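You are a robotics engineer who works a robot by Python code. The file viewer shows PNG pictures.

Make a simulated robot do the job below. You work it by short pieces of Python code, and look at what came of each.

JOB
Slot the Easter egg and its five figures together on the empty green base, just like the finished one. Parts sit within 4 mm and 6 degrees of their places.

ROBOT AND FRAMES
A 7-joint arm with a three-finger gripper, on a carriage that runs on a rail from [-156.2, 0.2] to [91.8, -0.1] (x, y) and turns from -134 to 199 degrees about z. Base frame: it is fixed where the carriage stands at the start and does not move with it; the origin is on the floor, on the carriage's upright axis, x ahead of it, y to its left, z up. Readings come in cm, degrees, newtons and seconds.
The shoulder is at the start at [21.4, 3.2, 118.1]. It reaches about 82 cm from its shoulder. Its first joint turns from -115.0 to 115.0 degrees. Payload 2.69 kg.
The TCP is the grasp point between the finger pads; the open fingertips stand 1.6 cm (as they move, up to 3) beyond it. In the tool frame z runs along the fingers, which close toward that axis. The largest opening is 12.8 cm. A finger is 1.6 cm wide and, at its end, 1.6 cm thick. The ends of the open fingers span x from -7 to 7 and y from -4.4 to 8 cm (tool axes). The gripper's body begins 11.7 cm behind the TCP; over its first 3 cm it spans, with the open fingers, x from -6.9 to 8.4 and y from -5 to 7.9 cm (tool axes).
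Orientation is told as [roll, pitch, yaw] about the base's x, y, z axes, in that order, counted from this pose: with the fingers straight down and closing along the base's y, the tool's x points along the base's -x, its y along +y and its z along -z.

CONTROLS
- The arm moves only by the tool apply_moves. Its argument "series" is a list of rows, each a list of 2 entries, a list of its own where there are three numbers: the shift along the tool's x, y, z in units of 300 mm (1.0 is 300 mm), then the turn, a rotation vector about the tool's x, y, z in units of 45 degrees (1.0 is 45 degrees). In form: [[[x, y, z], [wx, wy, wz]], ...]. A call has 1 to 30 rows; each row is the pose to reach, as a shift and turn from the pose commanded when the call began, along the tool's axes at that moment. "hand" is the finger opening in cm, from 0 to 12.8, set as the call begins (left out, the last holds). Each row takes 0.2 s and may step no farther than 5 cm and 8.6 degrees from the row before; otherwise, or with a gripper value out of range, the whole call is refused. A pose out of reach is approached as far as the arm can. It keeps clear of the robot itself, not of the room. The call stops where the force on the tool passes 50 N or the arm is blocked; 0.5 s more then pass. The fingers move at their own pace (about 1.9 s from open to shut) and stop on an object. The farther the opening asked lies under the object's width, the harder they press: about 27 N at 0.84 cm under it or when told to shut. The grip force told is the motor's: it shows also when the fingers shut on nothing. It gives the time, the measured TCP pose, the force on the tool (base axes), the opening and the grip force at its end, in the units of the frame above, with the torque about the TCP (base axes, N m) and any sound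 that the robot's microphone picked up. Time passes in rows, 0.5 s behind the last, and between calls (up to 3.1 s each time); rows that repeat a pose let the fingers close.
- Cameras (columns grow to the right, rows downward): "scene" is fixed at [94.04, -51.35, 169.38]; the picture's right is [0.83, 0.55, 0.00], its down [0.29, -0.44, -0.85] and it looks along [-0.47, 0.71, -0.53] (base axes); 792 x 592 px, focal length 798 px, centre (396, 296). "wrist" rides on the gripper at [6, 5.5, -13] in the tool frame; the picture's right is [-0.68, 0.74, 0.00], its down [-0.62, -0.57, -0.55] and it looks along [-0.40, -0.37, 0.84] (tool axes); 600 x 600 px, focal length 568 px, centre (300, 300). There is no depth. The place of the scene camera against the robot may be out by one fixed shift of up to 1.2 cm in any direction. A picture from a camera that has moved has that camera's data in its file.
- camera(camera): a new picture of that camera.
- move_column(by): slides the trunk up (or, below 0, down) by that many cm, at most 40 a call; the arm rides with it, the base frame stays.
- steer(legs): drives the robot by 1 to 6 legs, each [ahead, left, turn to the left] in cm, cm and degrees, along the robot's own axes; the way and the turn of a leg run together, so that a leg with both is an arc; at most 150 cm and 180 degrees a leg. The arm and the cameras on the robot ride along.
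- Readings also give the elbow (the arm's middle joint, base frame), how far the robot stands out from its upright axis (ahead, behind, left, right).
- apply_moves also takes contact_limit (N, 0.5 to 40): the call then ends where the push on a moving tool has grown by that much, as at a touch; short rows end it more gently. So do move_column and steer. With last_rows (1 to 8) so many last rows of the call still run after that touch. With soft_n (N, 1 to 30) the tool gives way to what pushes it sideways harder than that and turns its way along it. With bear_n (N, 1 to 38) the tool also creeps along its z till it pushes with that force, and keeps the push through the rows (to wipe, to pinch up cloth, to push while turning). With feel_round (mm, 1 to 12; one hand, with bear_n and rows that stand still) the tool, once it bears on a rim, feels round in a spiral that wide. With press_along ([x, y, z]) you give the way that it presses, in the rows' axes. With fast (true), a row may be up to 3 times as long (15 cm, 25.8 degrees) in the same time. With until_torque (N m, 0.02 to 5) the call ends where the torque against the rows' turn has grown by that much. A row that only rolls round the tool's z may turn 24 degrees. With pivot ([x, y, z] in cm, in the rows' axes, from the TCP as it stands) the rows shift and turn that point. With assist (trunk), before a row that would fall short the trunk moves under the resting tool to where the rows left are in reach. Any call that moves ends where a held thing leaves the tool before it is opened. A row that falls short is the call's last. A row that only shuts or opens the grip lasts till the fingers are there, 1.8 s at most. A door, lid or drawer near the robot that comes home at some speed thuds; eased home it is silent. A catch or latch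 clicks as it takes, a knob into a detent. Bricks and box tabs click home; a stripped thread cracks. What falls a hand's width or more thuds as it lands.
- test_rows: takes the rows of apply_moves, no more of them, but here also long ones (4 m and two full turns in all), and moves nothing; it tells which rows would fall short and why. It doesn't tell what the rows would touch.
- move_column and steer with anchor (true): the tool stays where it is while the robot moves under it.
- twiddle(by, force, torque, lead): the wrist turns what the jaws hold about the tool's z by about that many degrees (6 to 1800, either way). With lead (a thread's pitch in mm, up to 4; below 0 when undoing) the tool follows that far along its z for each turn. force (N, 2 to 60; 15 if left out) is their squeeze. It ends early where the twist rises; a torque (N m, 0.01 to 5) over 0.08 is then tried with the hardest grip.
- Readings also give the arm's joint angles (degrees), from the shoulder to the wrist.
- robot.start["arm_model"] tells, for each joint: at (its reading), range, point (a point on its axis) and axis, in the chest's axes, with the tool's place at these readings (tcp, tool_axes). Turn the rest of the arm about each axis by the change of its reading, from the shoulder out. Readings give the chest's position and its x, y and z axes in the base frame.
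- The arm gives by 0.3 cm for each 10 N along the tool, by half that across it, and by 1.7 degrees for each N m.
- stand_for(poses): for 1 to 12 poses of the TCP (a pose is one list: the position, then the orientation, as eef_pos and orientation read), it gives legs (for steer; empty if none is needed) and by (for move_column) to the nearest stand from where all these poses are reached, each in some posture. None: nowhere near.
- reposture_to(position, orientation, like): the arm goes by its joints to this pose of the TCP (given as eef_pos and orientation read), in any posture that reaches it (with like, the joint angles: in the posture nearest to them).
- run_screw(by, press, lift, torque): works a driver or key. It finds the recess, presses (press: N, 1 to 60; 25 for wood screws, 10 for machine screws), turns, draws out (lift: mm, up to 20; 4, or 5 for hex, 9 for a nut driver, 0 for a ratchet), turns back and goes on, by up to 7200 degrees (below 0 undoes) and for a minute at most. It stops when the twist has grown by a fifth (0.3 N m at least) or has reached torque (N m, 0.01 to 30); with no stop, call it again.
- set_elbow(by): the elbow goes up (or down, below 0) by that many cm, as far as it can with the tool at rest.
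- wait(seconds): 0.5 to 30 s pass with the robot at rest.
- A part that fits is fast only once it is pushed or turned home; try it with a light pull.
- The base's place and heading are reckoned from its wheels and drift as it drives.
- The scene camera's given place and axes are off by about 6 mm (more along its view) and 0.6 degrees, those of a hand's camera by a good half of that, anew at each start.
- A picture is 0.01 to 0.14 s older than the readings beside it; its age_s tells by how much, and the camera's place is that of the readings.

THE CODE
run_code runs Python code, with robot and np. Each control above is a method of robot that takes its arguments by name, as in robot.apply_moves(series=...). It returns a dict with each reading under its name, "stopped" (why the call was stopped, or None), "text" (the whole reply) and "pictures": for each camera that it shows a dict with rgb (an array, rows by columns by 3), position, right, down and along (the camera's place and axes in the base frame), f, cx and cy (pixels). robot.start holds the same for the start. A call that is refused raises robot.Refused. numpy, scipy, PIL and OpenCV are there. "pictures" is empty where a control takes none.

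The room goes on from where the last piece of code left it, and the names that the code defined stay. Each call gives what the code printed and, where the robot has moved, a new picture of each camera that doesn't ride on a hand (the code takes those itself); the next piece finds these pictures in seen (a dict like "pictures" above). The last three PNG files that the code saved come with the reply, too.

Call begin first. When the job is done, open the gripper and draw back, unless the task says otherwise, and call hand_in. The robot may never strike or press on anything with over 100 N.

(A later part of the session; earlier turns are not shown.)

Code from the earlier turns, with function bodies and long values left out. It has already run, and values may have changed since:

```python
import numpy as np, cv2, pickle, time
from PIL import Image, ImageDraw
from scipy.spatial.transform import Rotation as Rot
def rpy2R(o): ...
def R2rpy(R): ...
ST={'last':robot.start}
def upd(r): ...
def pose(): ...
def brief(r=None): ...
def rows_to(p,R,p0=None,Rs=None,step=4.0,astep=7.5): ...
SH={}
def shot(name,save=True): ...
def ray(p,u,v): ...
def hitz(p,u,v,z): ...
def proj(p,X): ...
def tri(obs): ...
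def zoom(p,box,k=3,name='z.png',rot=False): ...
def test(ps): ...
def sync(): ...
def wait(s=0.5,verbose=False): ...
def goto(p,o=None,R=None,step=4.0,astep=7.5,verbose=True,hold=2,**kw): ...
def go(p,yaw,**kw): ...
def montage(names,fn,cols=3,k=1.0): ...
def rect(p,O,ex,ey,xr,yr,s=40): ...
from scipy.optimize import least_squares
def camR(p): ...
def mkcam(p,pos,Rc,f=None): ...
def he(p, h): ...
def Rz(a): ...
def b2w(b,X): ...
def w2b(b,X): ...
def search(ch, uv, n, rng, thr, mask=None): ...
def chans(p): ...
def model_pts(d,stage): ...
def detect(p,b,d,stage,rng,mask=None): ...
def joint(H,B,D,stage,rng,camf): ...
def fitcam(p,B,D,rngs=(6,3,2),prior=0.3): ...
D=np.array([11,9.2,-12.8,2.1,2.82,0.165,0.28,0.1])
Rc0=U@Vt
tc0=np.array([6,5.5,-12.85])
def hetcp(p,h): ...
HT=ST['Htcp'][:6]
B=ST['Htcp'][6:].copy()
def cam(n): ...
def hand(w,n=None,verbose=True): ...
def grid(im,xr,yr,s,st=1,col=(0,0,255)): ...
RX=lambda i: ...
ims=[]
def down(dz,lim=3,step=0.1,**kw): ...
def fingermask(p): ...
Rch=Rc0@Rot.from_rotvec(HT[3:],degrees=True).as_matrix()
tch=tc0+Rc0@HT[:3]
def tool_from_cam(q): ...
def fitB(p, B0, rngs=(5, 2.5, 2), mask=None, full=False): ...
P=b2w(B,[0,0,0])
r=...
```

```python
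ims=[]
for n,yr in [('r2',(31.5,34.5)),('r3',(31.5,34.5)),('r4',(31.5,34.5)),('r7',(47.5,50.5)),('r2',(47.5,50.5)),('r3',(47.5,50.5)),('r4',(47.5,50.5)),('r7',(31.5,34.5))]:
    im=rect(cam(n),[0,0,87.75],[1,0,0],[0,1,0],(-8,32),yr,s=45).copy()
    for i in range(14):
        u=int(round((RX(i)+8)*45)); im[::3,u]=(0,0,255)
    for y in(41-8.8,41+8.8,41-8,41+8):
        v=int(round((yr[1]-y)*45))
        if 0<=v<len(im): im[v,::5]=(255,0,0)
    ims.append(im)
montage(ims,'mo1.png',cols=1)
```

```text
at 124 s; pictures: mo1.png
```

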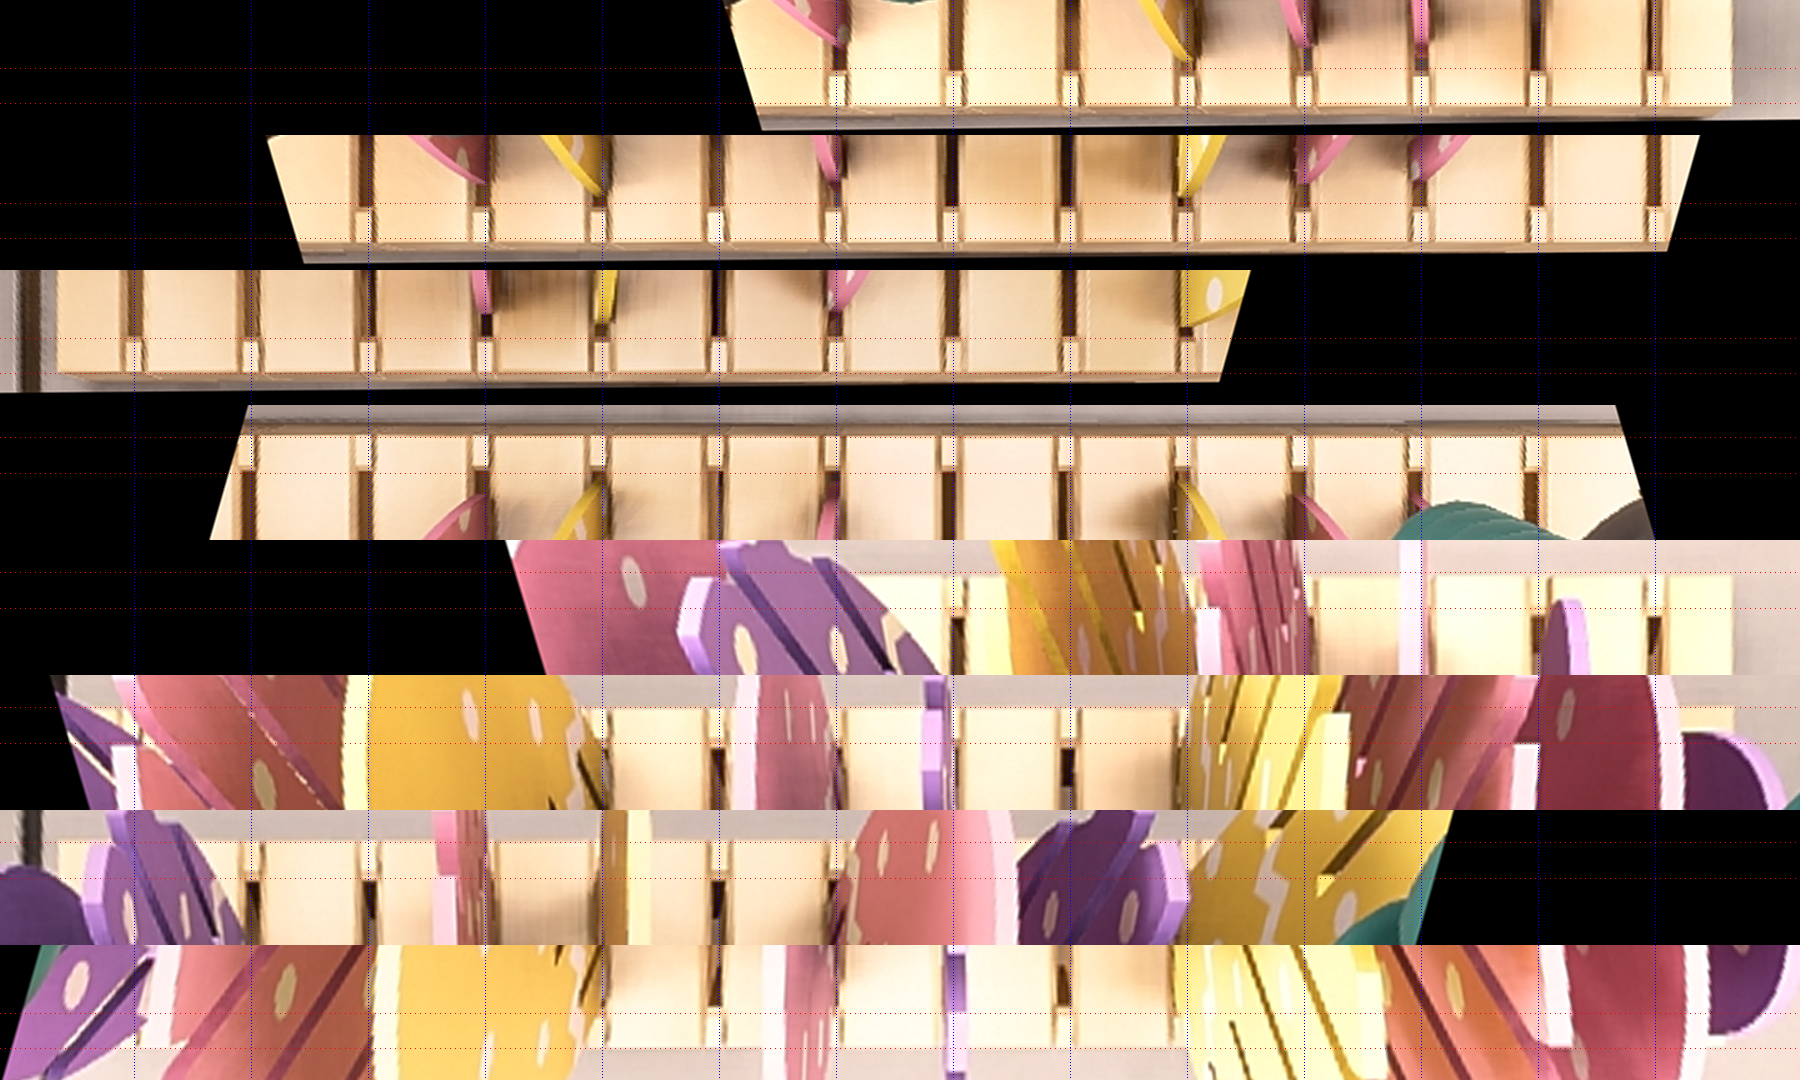

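```python
RX=lambda i:28.74-2.6*i
RY=40.98; RZ=87.75
OFF=0.317
def settle(p,yaw=None,R=None,tol=0.12,atol=0.25,n=3,verbose=True):
    # drive the measured pose to the wanted one
    R=rpy2R([0,0,yaw]) if R is None else R
    for it in range(n):
        pm,Rm=pose(); e=np.array(p)-pm; w=Rot.from_matrix(R@Rm.T)
        if abs(e).max()<tol and abs(w.as_rotvec(degrees=True)).max()<atol: break
        pc,Rc=ST['cmd']; goto(pc+e*0.85,R=Rot.from_rotvec(w.as_rotvec()*0.85).as_matrix()@Rc,hold=3,verbose=False)
    if verbose: brief()
def drawpoly(im,p,X,col=(255,0,0),k=1,off=(0,0),closed=False):
    uv=((proj(p,X)-off+0.5)*k-0.5)
    cv2.polylines(im,[np.round(uv*16).astype(np.int32)],closed,col,1,cv2.LINE_AA,4)
def bigcrop(p,box,k):
    return cv2.resize(p['rgb'][box[1]:box[3],box[0]:box[2]],None,fx=k,fy=k,interpolation=cv2.INTER_CUBIC)
SHP={'teal':(3.73,7.7),'purple':(6.0,11.6),'pink':(7.45,13.4),'yellow':(7.8,14.0)}
def ell(c):
    a,h=SHP[c]; t=np.linspace(0,np.pi,60); return np.stack([a*np.cos(t),0*t,h*np.sin(t)],1)
go([35,41,108],80,hand=1.7,verbose=False)
tp=np.array([RX(0)-OFF,RY,101.6]); go(tp+[0,0,4],30,verbose=False); go(tp,30,hold=3); settle(tp,30)
p=shot('p0',False); q=cam(p); im=bigcrop(p,(100,50,500,450),3)
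for sg in(-1,1): drawpoly(im,q,ell('teal')[:,[1,0,2]]+[RX(0)+sg*0.15,RY,RZ],k=3,off=(100,50))
Image.fromarray(im).save('z1.png')
```

```text
t 129.0 pos [28.42, 41.11, 101.74] ori [0.0, -0.4, 30.0] F [0.3, -0.6, 1.3] M [0.0, -0.01, 0.01] w 1.69 gf 0.1 stop None
t 131.7 pos [28.44, 40.97, 101.61] ori [-0.2, 0.1, 30.4] F [-1.0, 0.1, 0.2] M [0.0, 0.0, -0.02] w 1.69 gf 0.1 stop None
at 132 s; pictures: scene, z1.png
```

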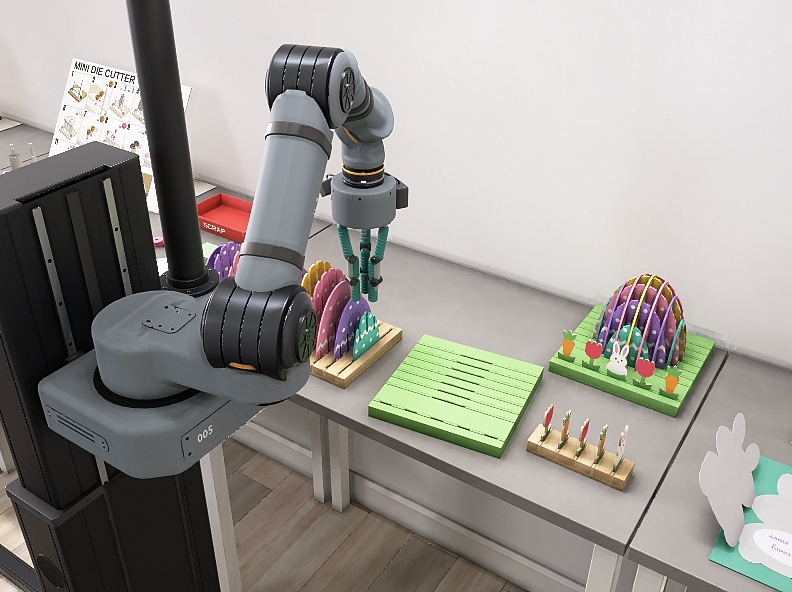

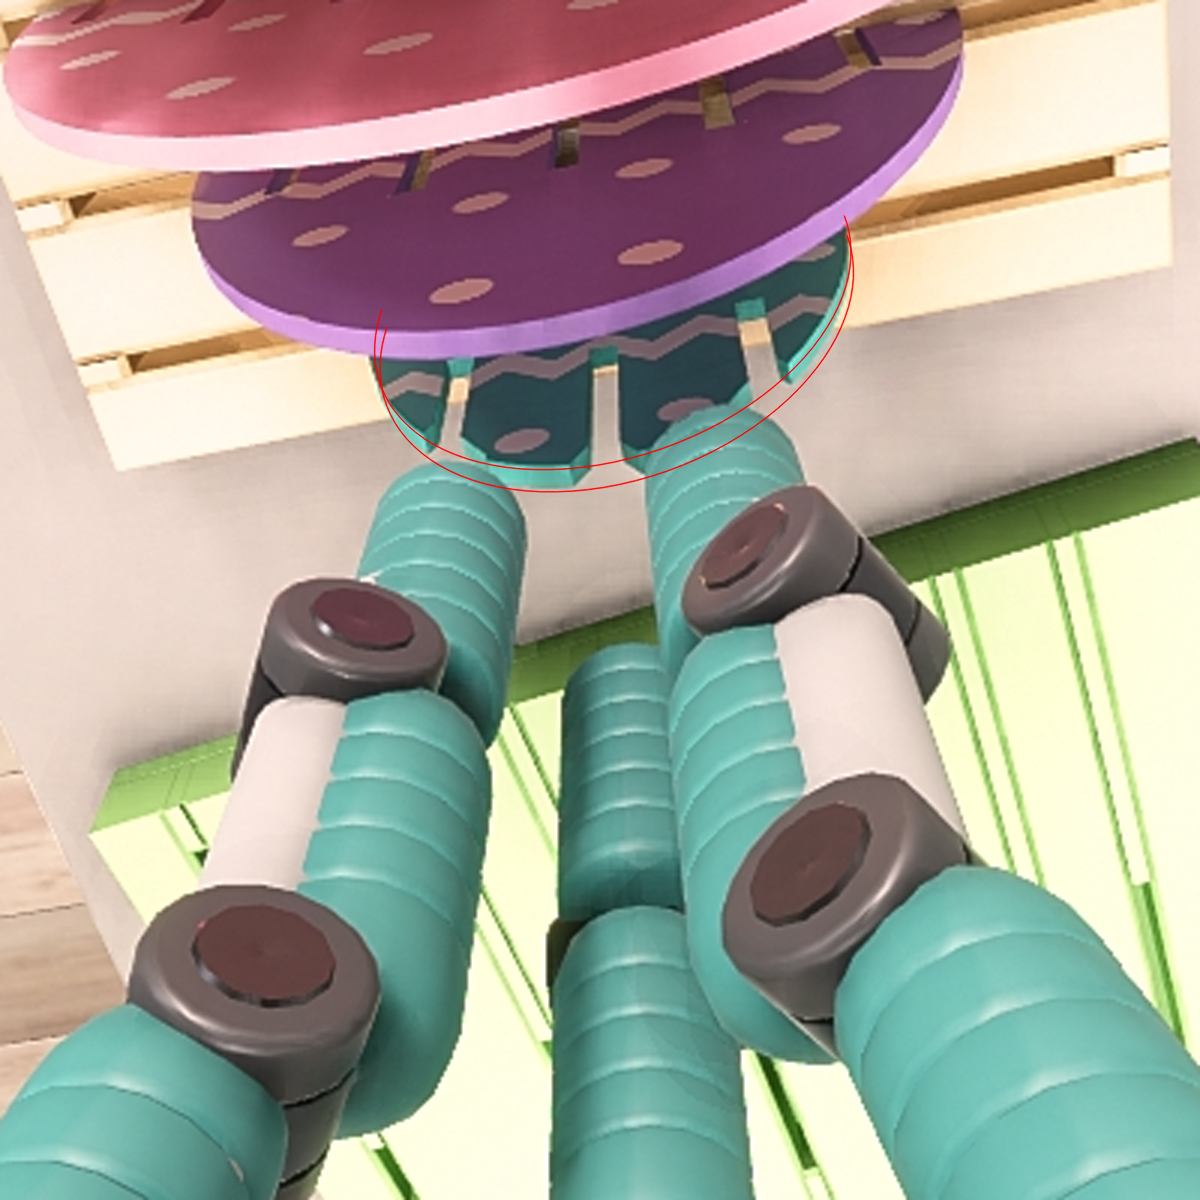

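```python
nT=np.array([np.cos(np.radians(210)),np.sin(np.radians(210)),0]); zT=np.array([0,0,-1.]); lT=np.cross(nT,zT)
RS=np.stack([lT,nT,zT],1)   # slice frame in tool: x along, y to the single finger, z up
print(np.linalg.det(RS))
def camS(p):  # camera in the nominal slice frame (origin at TCP)
    return mkcam(p,RS.T@tch,RS.T@Rch)
cs=camS(SH['p0']); print(cs['position'])
def symtri(a,b):
    o1,d1=ray(cs,*a); o2,d2=ray(cs,*b); m=np.array([-1,1,1]); o2=o2*m; d2=d2*m
    t=np.linalg.lstsq(np.stack([d1,-d2],1),o2-o1,rcond=None)[0]; return o1+t[0]*d1,o2+t[1]*d2
print(symtri((221,256),(348.7,231.7)), symtri((188,366),(370,338)))
```

```text
1.0
[-1.818 -8.053 12.85 ]
(array([ 1.618, -1.727,  0.394]), array([ 1.618, -1.73 ,  0.392])) (array([ 1.715, -1.763,  4.663]), array([ 1.715, -1.731,  4.687]))
at 132 s; pictures: none, as the robot has not moved
```

```python
pc,Rc=ST['cmd']; goto(pc+[0.05,0,0],R=Rc,verbose=False)
r=down(5.1,lim=4,step=0.25)
if not r['stopped']:
    r=wait(0.5,True); shot('p1',False)
    r=hand(0,n=6); print(r['text']); shot('p2',False)
    montage(['p1','p2'],'mo1.png',cols=2,k=1.5)
```

```text
t 136.9 pos [28.64, 40.9, 96.48] ori [-0.2, 0.1, 30.4] F [0.1, -0.1, -0.4] M [0.01, -0.01, 0.02] w 1.69 gf 0.1 stop None
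t 137.4 pos [28.64, 40.89, 96.49] ori [-0.2, 0.1, 30.4] F [0.4, -0.4, 0.2] M [-0.01, 0.0, -0.02] w 1.69 gf 0.0 stop None
t 139.2 pos [28.6, 40.89, 96.49] ori [-0.1, 0.1, 30.4] F [0.5, -0.2, -0.2] M [-0.01, -0.01, -0.05] w 0.74 gf 27.4 stop None
t: 139.2
eef_pos: [28.6, 40.89, 96.49]
orientation: [-0.1, 0.1, 30.4]
contact_force: [0.5, -0.2, -0.2]
mean force: [-0.36, -0.17, -0.12]
moment: [-0.01, -0.01, -0.05]
grip_width: 0.74
gripper_force: 27.4
joint angles: [-7.6, -101.0, 42.1, 91.9, -14.1, 53.8, 63.9]
elbow: [34.41, 22.78, 138.18]
joints allow a turn about the tool's z of: [110.0, -240.0]
trunk travel left (down, up): [-80.9, 18.1]
robot x, y, heading: [20.21, -0.34, 0.0]
stands out: [92.7, 197.3, 47.9, 21.9]
chest position: [20.19, 0.09, 119.3]
chest axes: [[1.0, -0.0001, 0.0], [0.0001, 1.0, 0.0], [0.0, 0.0, 1.0]]
at 139 s; pictures: scene, mo1.png
```

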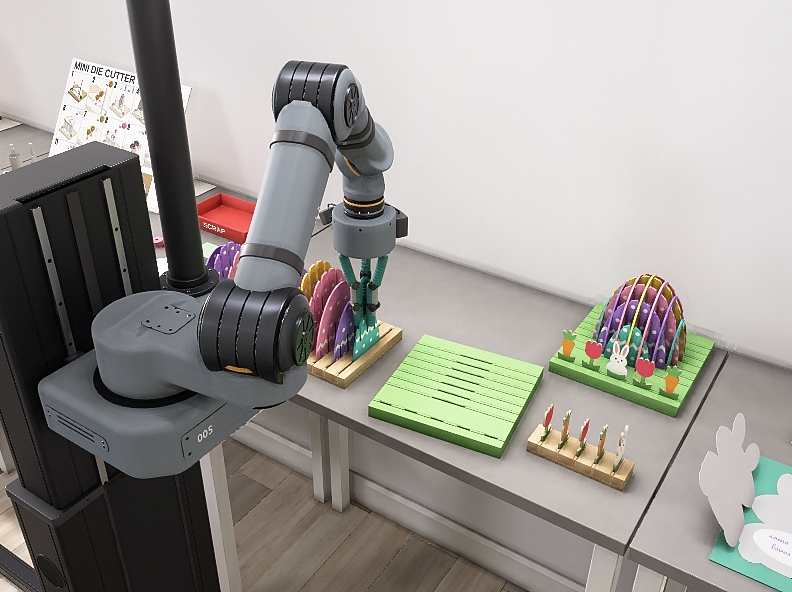

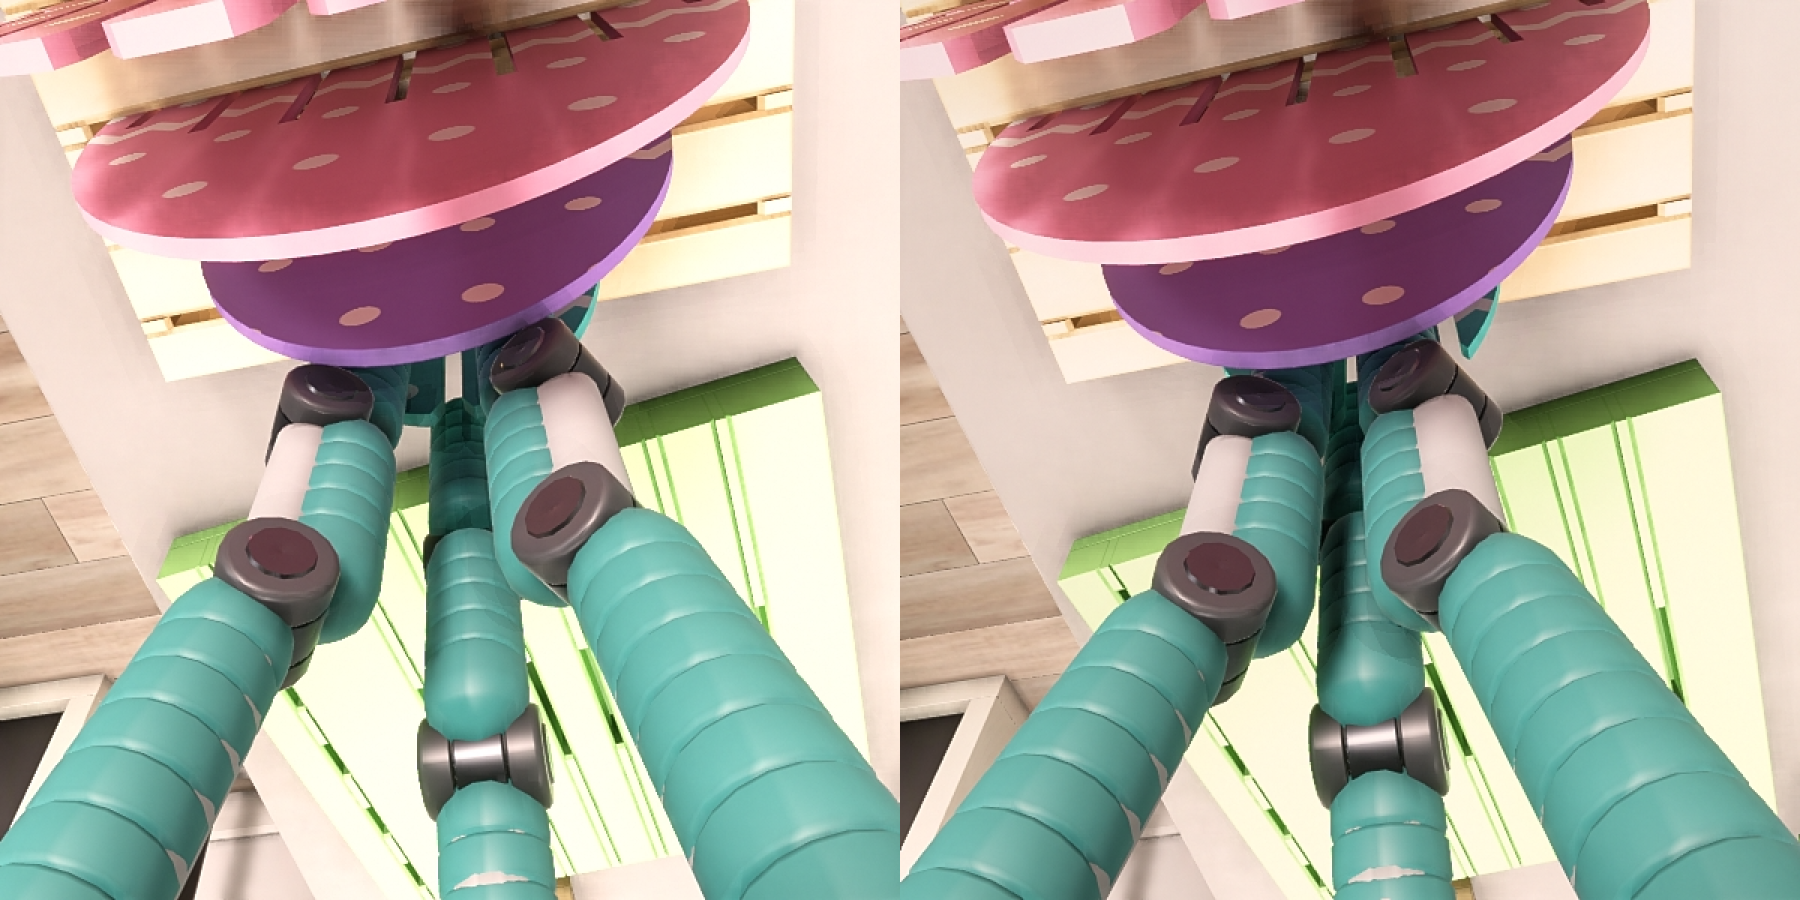

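```python
PK={'tcp':pose()[0],'R':pose()[1]}
r=down(-2.5,lim=8,step=0.25)
pc,Rc=ST['cmd']
if not r['stopped']:
    r=goto([pc[0],pc[1],112],R=Rc,step=2.5,hold=3)
    r=goto([37,38,112],R=rpy2R([0,0,30]),step=2.5,hold=3)
    p=shot('ih0'); cs=camS(p)
    im=grid(rect(cs,[0,OFF-0.15,0],[1,0,0],[0,0,1],(-6,6),(-13,0),s=70),(-6,6),(-13,0),70,1); Image.fromarray(im).save('z1.png')
    s_=robot.camera(camera='scene')['pictures']['scene']; zoom(s_,(330,190,470,370),6,'z2.png')
```

```text
t 141.6 pos [28.44, 40.99, 99.05] ori [0.0, -0.2, 30.4] F [0.6, -0.4, -0.3] M [-0.01, -0.01, 0.01] w 0.74 gf 27.0 stop None
t 143.5 pos [28.42, 41.04, 111.9] ori [0.0, -0.2, 30.5] F [-0.4, 0.4, 0.1] M [0.0, 0.02, -0.03] w 0.74 gf 26.8 stop None
t 145.1 pos [36.78, 38.1, 111.94] ori [0.0, -0.2, 29.8] F [-0.1, 0.3, -0.2] M [-0.01, 0.02, 0.02] w 0.74 gf 26.5 stop None
at 145 s; pictures: scene, ih0.png, z1.png, z2.png
```

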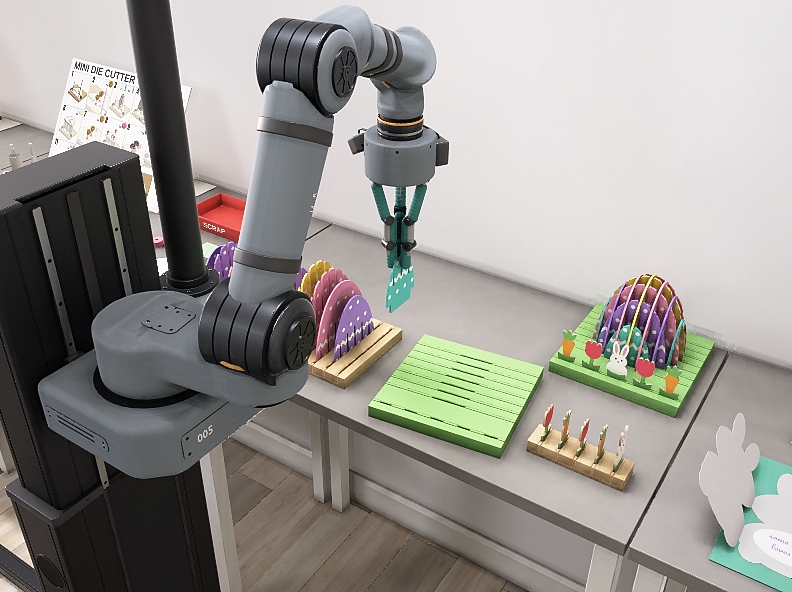

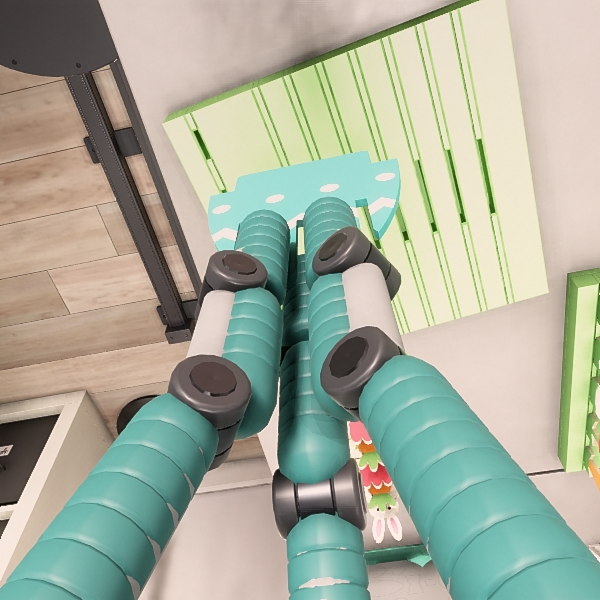

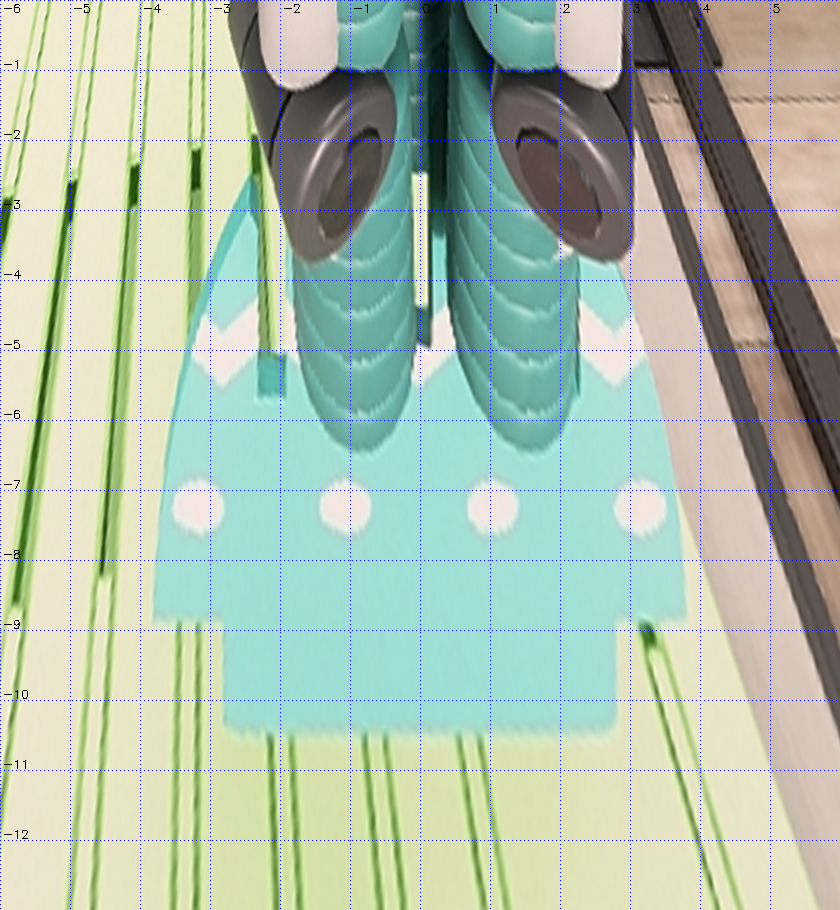

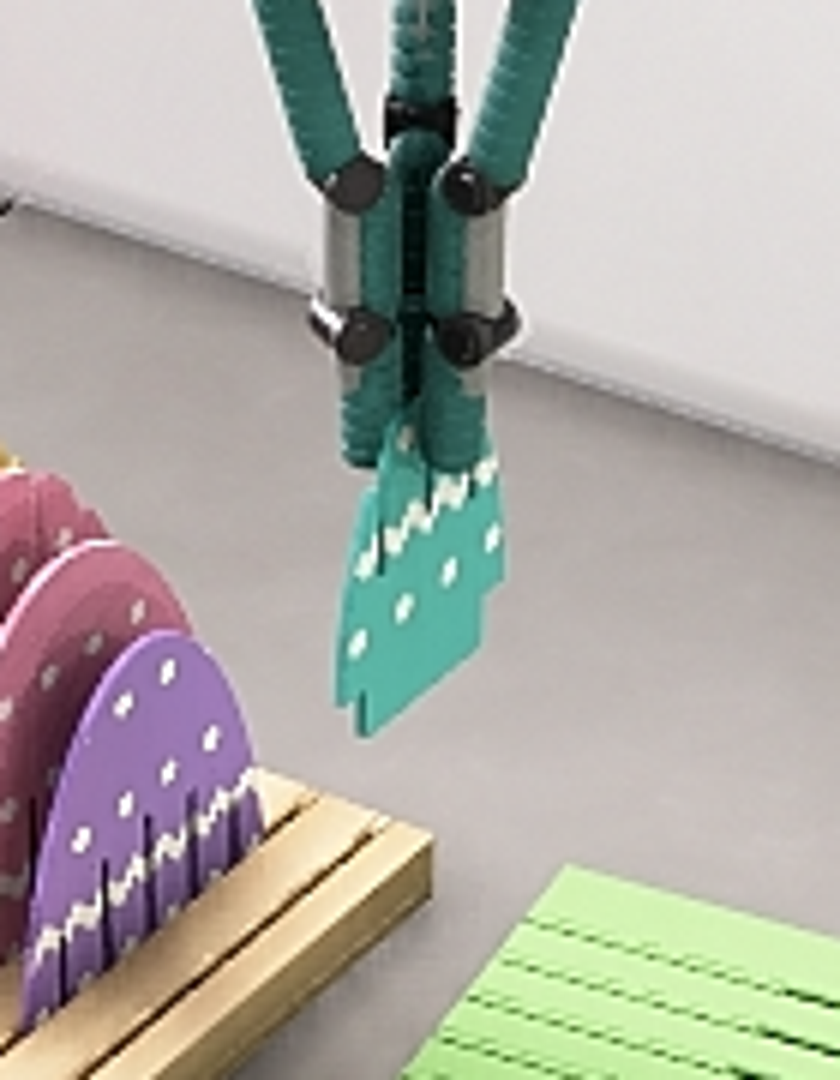

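```python
SHP['teal']=(3.8,7.7)
FPOLY=np.array([(232,212),(283,200),(300,195),(345,188),(362,222),(408,272),(412,345),(600,550),(600,600),(0,600),(0,570),(160,382),(184,298),(198,256),(228,240)],np.int32)
FM=cv2.fillPoly(np.zeros((600,600),np.uint8),[FPOLY],1)>0
FMt=cv2.erode(FM.astype(np.uint8),np.ones((9,9)))>0
ROWS=[1.6,6.6,10.0]
def dots(c):
    a,h=SHP[c]; o=[]
    for z in ROWS:
        for x in np.arange(-7.35,7.4,2.1):
            if z+0.5<h and abs(x)+0.42<a*np.sqrt(1-((z+0.2)/h)**2): o.append([x,-0.15,z])
    return np.array(o)
def T(x): return np.array(x[:3]),Rot.from_rotvec(x[3:6],degrees=True).as_matrix()
def app(x,P): t,R=T(x); return np.asarray(P,float)@R.T+t
def finddot(cs,x,P,s=40):
    t,R=T(x); O=t+R@P
    im=rect(cs,O,R[:,0],R[:,2],(-0.8,0.8),(-0.8,0.8),s).astype(float)
    xs=np.arange(-0.8,0.8,1/s); ys=np.arange(0.8,-0.8,-1/s); X,Y=np.meshgrid(xs,ys); rr=np.hypot(X,Y)
    bg=np.median(im[(rr>0.55)&(rr<0.75)],0); fg=np.median(im[rr<0.2],0); d=fg-bg
    if np.linalg.norm(d)<12 or d.sum()<0: return None
    a=((im-bg)@d/(d@d)); m=(a>0.5).astype(np.uint8); n,lab=cv2.connectedComponents(m); l=lab[len(ys)//2,len(xs)//2]
    if l==0: return None
    m=lab==l; area=m.sum()/s/s
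    if not 0.33<area<0.62 or m[0].any() or m[-1].any() or m[:,0].any() or m[:,-1].any(): return None
    w=np.clip((a-0.25)*2,0,1)*(cv2.dilate(m.astype(np.uint8),np.ones((5,5)))>0)
    return proj(cs,O+R[:,0]*(w*X).sum()/w.sum()+R[:,2]*(w*Y).sum()/w.sum())
def inhand(p,c,z0,kind='A',show=True,x0=0):
    cs=camS(p); xp=np.array([x0,0.3,z0,0,0,0.]); x=xp.copy(); P=dots(c)
    ring=np.array([[0.45,0,0],[-0.45,0,0],[0,0,0.45],[0,0,-0.45]])
    for it in range(4):
        obs=[]
        for q in P:
            uv=proj(cs,app(x,q+ring)).round().astype(int)
            if (uv<2).any() or (uv>597).any() or FMt[uv[:,1],uv[:,0]].any(): continue
            d=None
            for dz in ((0,) if it>0 and nobs>=2 else (0,0.3,-0.3,0.6,-0.6)):
                d=finddot(cs,x,q+[0,0,dz])
                if d is not None: break
            if d is not None: obs.append((q,d))
        nobs=len(obs)
        if nobs<2: print('few dots',nobs); return x
        Q=np.array([o[0] for o in obs]); U=np.array([o[1] for o in obs])
        def res(x):
            g=app(x,[0,0,-2.3-z0])
            return np.r_[(proj(cs,app(x,Q))-U).ravel()/0.2,(g[1]-0.3)/0.04,(x[2]-z0)/0.12,x[3]/0.7,x[4]/0.5,x[5]/1.0]
        r=least_squares(res,x,loss='soft_l1'); x=r.x
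    print('inhand',c,'dots',nobs,'x',x,'rms px',round(float(np.sqrt((r.fun[:-5]**2).mean())*0.2),2))
    if show:
        t,R=T(x); a,h=SHP[c]; s=60; xr=(-a-1,a+1); yr=(-2.5,h)
        im=rect(cs,t-0.15*R[:,1],R[:,0],R[:,2],xr,yr,s).copy()
        f=lambda P:np.round(np.stack([(np.array(P)[:,0]-xr[0])*s,(yr[1]-np.array(P)[:,-1])*s],1)).astype(np.int32)
        cv2.polylines(im,[f(outline(c,kind))],True,(255,0,0),1)
        for u in f(Q): cv2.circle(im,tuple(int(v) for v in u),2,(0,0,255),-1)
        Image.fromarray(im).save('ih.png')
    return x
def outline(c,kind='A'):
    e=ell(c)
    return np.vstack([e,[[-2.8,0,0],[-2.8,0,-1.6],[2.8,0,-1.6],[2.8,0,0]]]) if kind=='A' else e
XH=inhand(SH['ih0'],'teal',RZ-PK['tcp'][2])
PLACED=[]   # outlines in the base's frame
def polymask(q,X,m):
    z=(X-q['position'])@q['along']
    if (z>1).all(): cv2.fillPoly(m,[np.round(proj(q,X)).clip(-5000,5000).astype(np.int32)],1)
def locate(p,held=None,fm=True):
    # camera pose from the base's edges, in the frame in which the base stands at B
    q=cam(p); m=np.zeros((600,600),np.uint8)
    for X in PLACED: polymask(q,b2w(B,X),m)
    if held is not None: polymask(camS(p),held,m)
    m=(cv2.dilate(m,np.ones((21,21)))>0)|(FM if (fm and p['w']<1.2) else fingermask(p))
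    q0=q
    for j,rng in enumerate((8,4,2.5,2)):
        stage=0 if j<2 else 1
        Q,nn,ok,K=detect(q,B,D,stage,rng,m); X=b2w(B,model_pts(D,stage)[0])
        def mk(h):
            Rr=Rot.from_rotvec(h[3:],degrees=True).as_matrix()
            return mkcam(q0,B[:3]+Rr@(q0['position']-B[:3])+h[:3],Rr@camR(q0))
        r=least_squares(lambda h:np.r_[(((proj(mk(h),X)-Q)*nn).sum(1))[ok],h*[2,2,8,15,15,3]],np.zeros(6),loss='soft_l1',f_scale=0.5)
        q=mk(r.x)
    return q,r.x,[int((ok&(K==k)).sum()) for k in range(4)],float(np.median(abs(r.fun[:-6])))
def slice_in_base(q,xh):
    pt,Rt=tool_from_cam(q); t,R=T(xh)
    return w2b(B,pt+Rt@RS@t), Rz(B[3]).T@Rt@RS@R
def tool_for(xh,pos_b,ang):
    # tool pose that puts the held part's origin at pos_b (base's frame), turned by ang about z
    t,R=T(xh); Rt=Rz(B[3]+ang)@R.T@RS.T
    return b2w(B,pos_b)-Rt@RS@t,Rt
pt,Rt=tool_for(XH,[0,6.3,1.6+3],0); print(pt,R2rpy(Rt))
goto([pt[0],pt[1],108],R=Rt,step=2.5,verbose=False); goto(pt,R=Rt,step=2,hold=3)
p=shot('tmp'); q,h,nn,e=locate(p,app(XH,outline('teal'))); print(h,nn,e)
s_,Rs_=slice_in_base(q,XH); print(s_,Rot.from_matrix(Rs_).as_rotvec(degrees=True))
```

```text
inhand teal dots 4 x [-0.019  0.298 -8.793 -0.012 -0.081 -0.077] rms px 0.05
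[ 45.904  49.004 101.245] [  0.064  -0.051 127.956]
t 149.9 pos [45.65, 48.97, 101.31] ori [-0.5, 0.2, 127.7] F [-0.6, -0.1, -0.3] M [0.02, 0.0, 0.06] w 0.74 gf 26.9 stop None
[ 0.015  0.041 -0.037  0.002  0.068 -0.073] [51, 14, 106, 107] 0.2838313666364909
[-0.126  6.349  4.63 ] [ 0.075 -0.547 -0.328]
at 150 s; pictures: scene, ih.png, tmp.png
```

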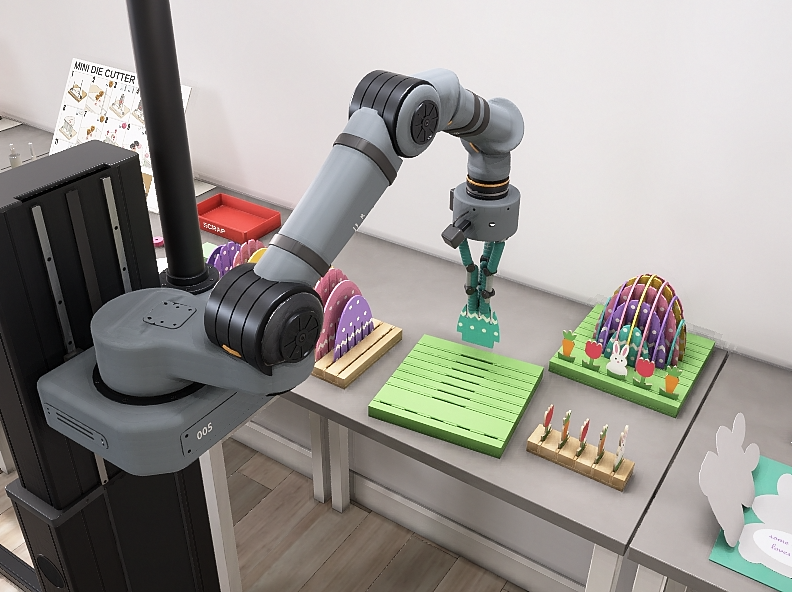

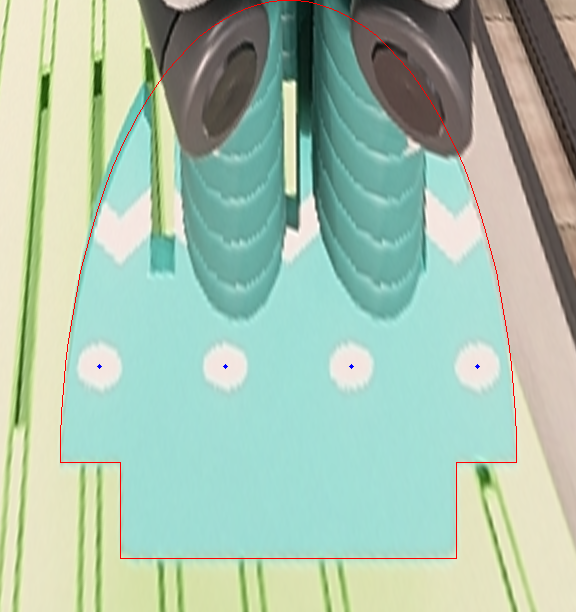

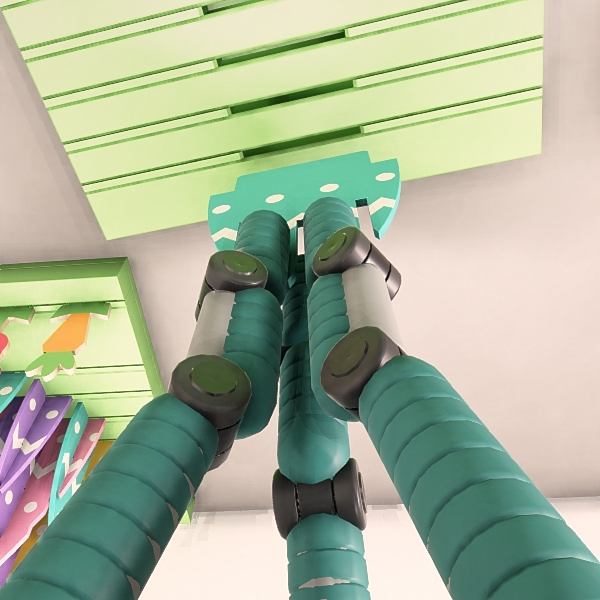

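```python
CUR={}
def meas(name='tmp',verbose=True):
    p=shot(name,False); q,h,nn,e=locate(p,app(CUR['xh'],CUR['out'])); s_,Rs_=slice_in_base(q,CUR['xh'])
    er=Rot.from_matrix(Rs_@Rz(CUR['ang']).T).as_rotvec(degrees=True)
    ref=s_+Rs_@[0,0,CUR.get('ref',0)]
    ex=ref[:2]-CUR['xy']
    CUR.update(q=q,s=s_,Rs=Rs_,ex=ex,er=er)
    if verbose: print('  h %.2f'%s_[2],'exy',ex,'erot',er,'| loc',h.round(2),nn,round(e,2),'F',ST['last']['contact_force'])
    return ex,er,s_[2]
def corr(hz,gain=0.9,rg=0.8):
    # commanded pose that brings the held part to height hz over its place
    q=CUR['q']; pm,Rm=tool_from_cam(q); pc,Rc=ST['cmd']
    w=Rot.from_rotvec(-rg*(Rz(B[3])@CUR['er']),degrees=True).as_matrix()
    piv=b2w(B,CUR['s']+CUR['Rs']@[0,0,CUR.get('ref',0)])
    d=Rz(B[3])@np.r_[-gain*CUR['ex'],hz-CUR['s'][2]]
    return pc+(w@(pm-piv)+piv-pm)+d, w@Rc
def servo(hs,tol=0.06,atol=0.35,extra=3,lim=5):
    meas()
    for k in range(len(hs)+extra):
        hz=hs[min(k,len(hs)-1)]
        if k>=len(hs) and abs(CUR['ex']).max()<tol and abs(CUR['er']).max()<atol: break
        p,R=corr(hz); r=goto(p,R=R,step=0.5,hold=2,verbose=False,contact_limit=lim)
        meas()
        if r['stopped']: print('STOP',r['stopped']); return False
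    return True
CUR.update(xh=XH,out=outline('teal'),ang=0,xy=np.array([0,6.3]),ref=-1.6)
servo([3.4,2.5,1.9])
zoom(SH['tmp'],(170,90,430,290),4,'z1.png')
```

```text
h 4.63 exy [-0.111  0.05 ] erot [ 0.074 -0.545 -0.327] | loc [ 0.02  0.04 -0.04  0.    0.07 -0.07] [51, 14, 106, 107] 0.29 F [-0.6, -0.1, -0.3]
  h 3.53 exy [ 0.011 -0.104] erot [-0.167 -0.056  0.172] | loc [-0.08 -0.01 -0.04  0.    0.13 -0.07] [50, 14, 108, 109] 0.26 F [-0.1, -1.0, 0.7]
  h 2.55 exy [0.077 0.054] erot [0.393 0.131 0.196] | loc [-0.15 -0.    0.05 -0.    0.1  -0.05] [49, 10, 107, 106] 0.3 F [0.5, 0.9, 0.5]
  h 1.84 exy [ 0.018 -0.065] erot [-0.174 -0.1   -0.307] | loc [-0.01 -0.08  0.04  0.    0.08  0.05] [49, 10, 109, 107] 0.28 F [-0.3, -1.0, -0.3]
  h 1.89 exy [-0.01  -0.009] erot [0.14  0.262 0.013] | loc [ 0.01 -0.12  0.03 -0.01  0.02 -0.03] [49, 10, 109, 106] 0.29 F [0.2, 0.0, -0.3]
at 154 s; pictures: scene, z1.png
```

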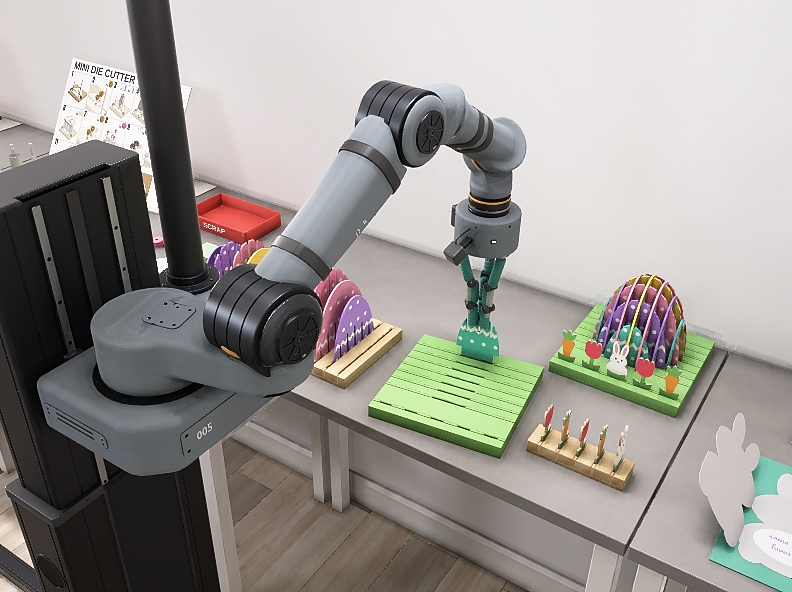

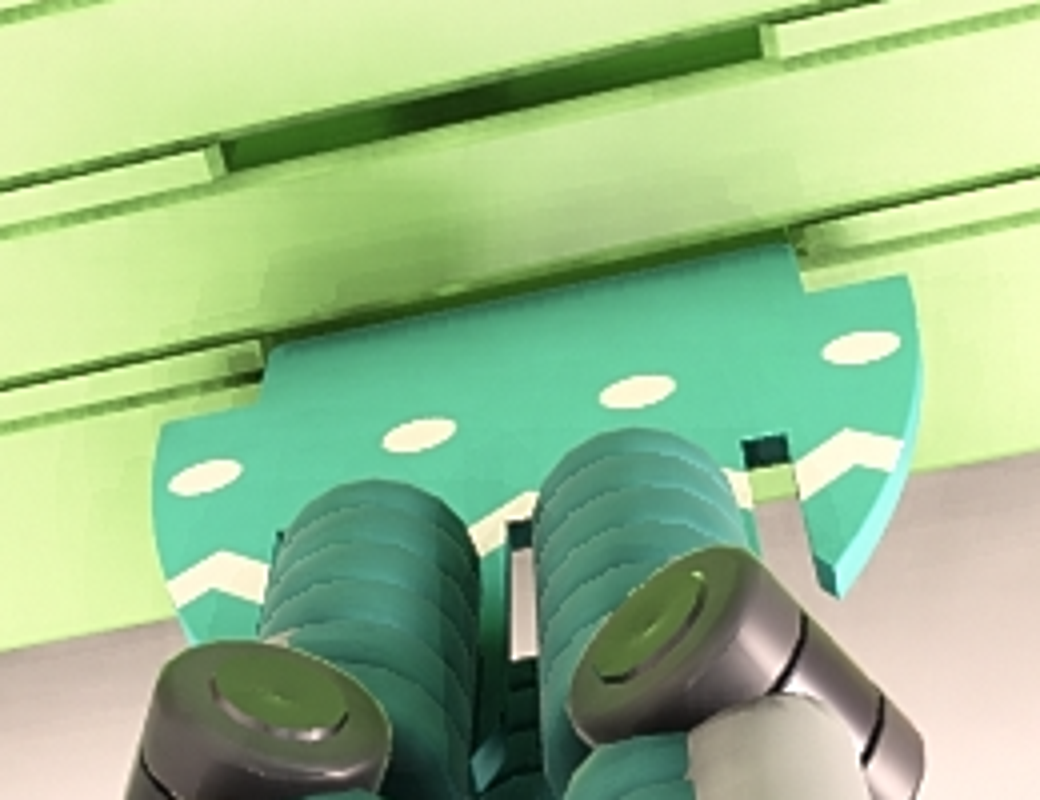

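```python
r=down(0.9,lim=5,step=0.15); meas()
if not r['stopped']:
    r=down(CUR['s'][2]+0.1,lim=5,step=0.12); meas()
zoom(SH['tmp'],(170,90,430,290),4,'z1.png')
```

```text
t 156.0 pos [45.94, 49.08, 97.46] ori [0.2, -0.2, 128.1] F [0.1, -0.3, 0.3] M [-0.03, -0.02, 0.01] w 0.74 gf 26.9 stop None
  h 0.89 exy [-0.039  0.052] erot [0.055 0.225 0.065] | loc [-0.05 -0.04  0.07 -0.01  0.03 -0.08] [47, 10, 106, 104] 0.26 F [0.1, -0.3, 0.3]
t 158.2 pos [45.99, 49.13, 96.74] ori [0.3, 0.0, 128.0] F [-0.1, -1.3, 0.4] M [-0.13, -0.01, 0.0] w 0.74 gf 26.9 stop None
  h 0.02 exy [-0.032  0.07 ] erot [-0.173  0.238  0.032] | loc [-0.1  -0.03 -0.07 -0.02  0.06 -0.01] [48, 10, 104, 103] 0.26 F [-0.1, -1.3, 0.4]
at 158 s; pictures: scene, z1.png
```

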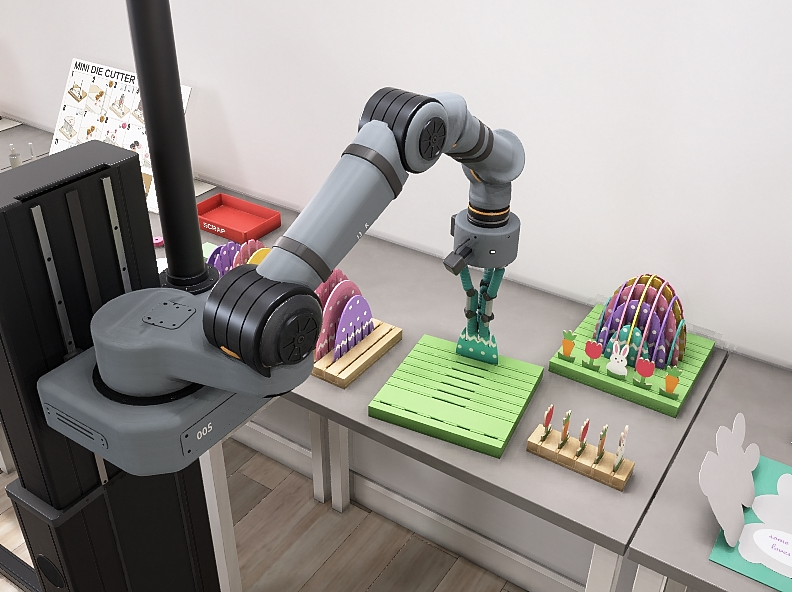

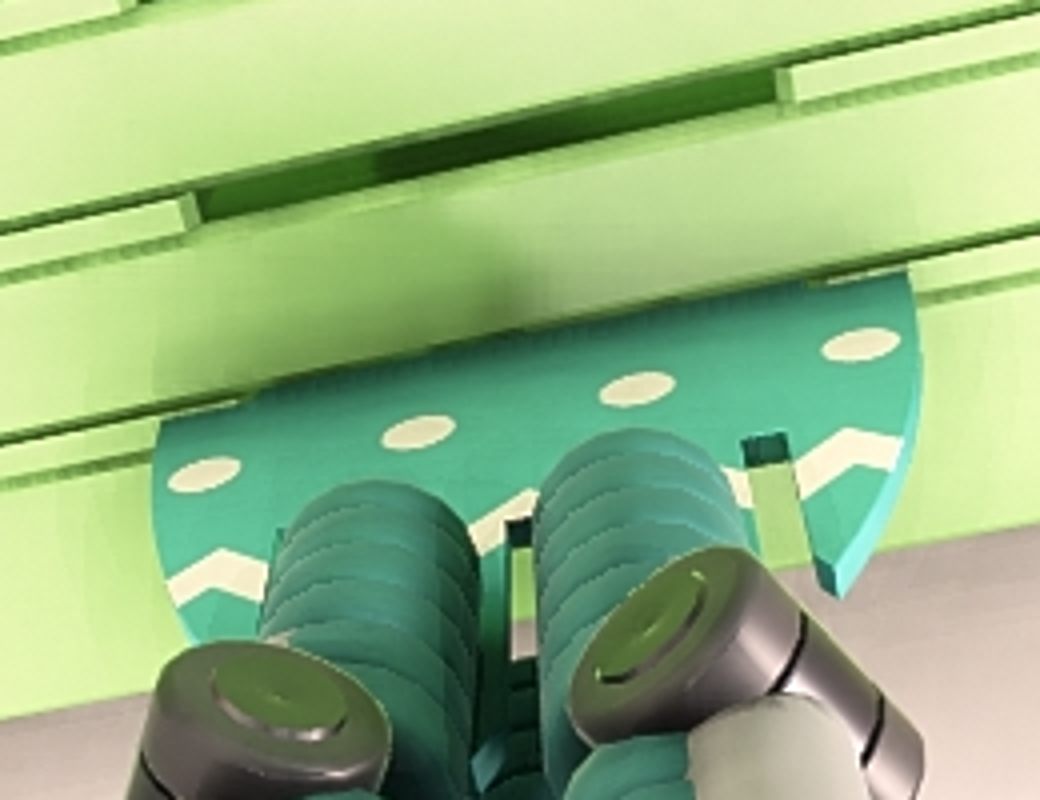

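```python
r=down(0.3,lim=3,step=0.06); meas()
hand(1.7,n=4)
r=down(-3,lim=5,step=0.3)
pc,Rc=ST['cmd']; goto([pc[0],pc[1],104],R=Rc,hold=2)
PLACED.append(outline('teal')+[0,6.3,0])
p=shot('tmp',False); q,h,nn,e=locate(p); print(h,nn,e)
def overlay(p,q,parts,box=(50,0,550,350),k=3,fn='z1.png'):
    im=bigcrop(p,box,k)
    for X in parts: drawpoly(im,q,b2w(B,X),k=k,off=box[:2],closed=True)
    Image.fromarray(im).save(fn)
overlay(p,q,[PLACED[0]-[0,0.15,0]])
```

```text
t 159.5 pos [45.99, 49.11, 96.72] ori [0.2, -0.1, 128.0] F [-0.3, -0.1, 0.1] M [-0.04, -0.08, -0.04] w 0.74 gf 27.0 stop stopped in row 4: the force on the tool changed by as much as was asked; the commanded pose now lies on the row's line, as far along as the tool got
  h -0.00 exy [-0.021  0.071] erot [-0.029  0.213  0.034] | loc [-0.09 -0.03 -0.08 -0.01  0.07 -0.01] [48, 10, 105, 104] 0.3 F [-0.3, -0.1, 0.1]
t 160.7 pos [45.99, 49.11, 96.72] ori [0.2, -0.1, 128.0] F [0.3, -0.2, -0.4] M [0.05, 0.01, 0.0] w 1.71 gf 0.1 stop None
t 163.2 pos [45.89, 49.08, 99.75] ori [0.2, -0.1, 128.1] F [-0.6, 0.5, 0.0] M [0.02, 0.02, 0.0] w 1.71 gf 0.1 stop None
t 164.4 pos [45.83, 48.92, 103.89] ori [0.2, -0.1, 128.0] F [-0.9, -0.6, 0.6] M [-0.01, -0.01, -0.04] w 1.71 gf 0.1 stop None
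[ 0.021  0.047 -0.025  0.001  0.023 -0.02 ] [58, 10, 100, 99] 0.20132689583858282
at 164 s; pictures: scene, z1.png
```

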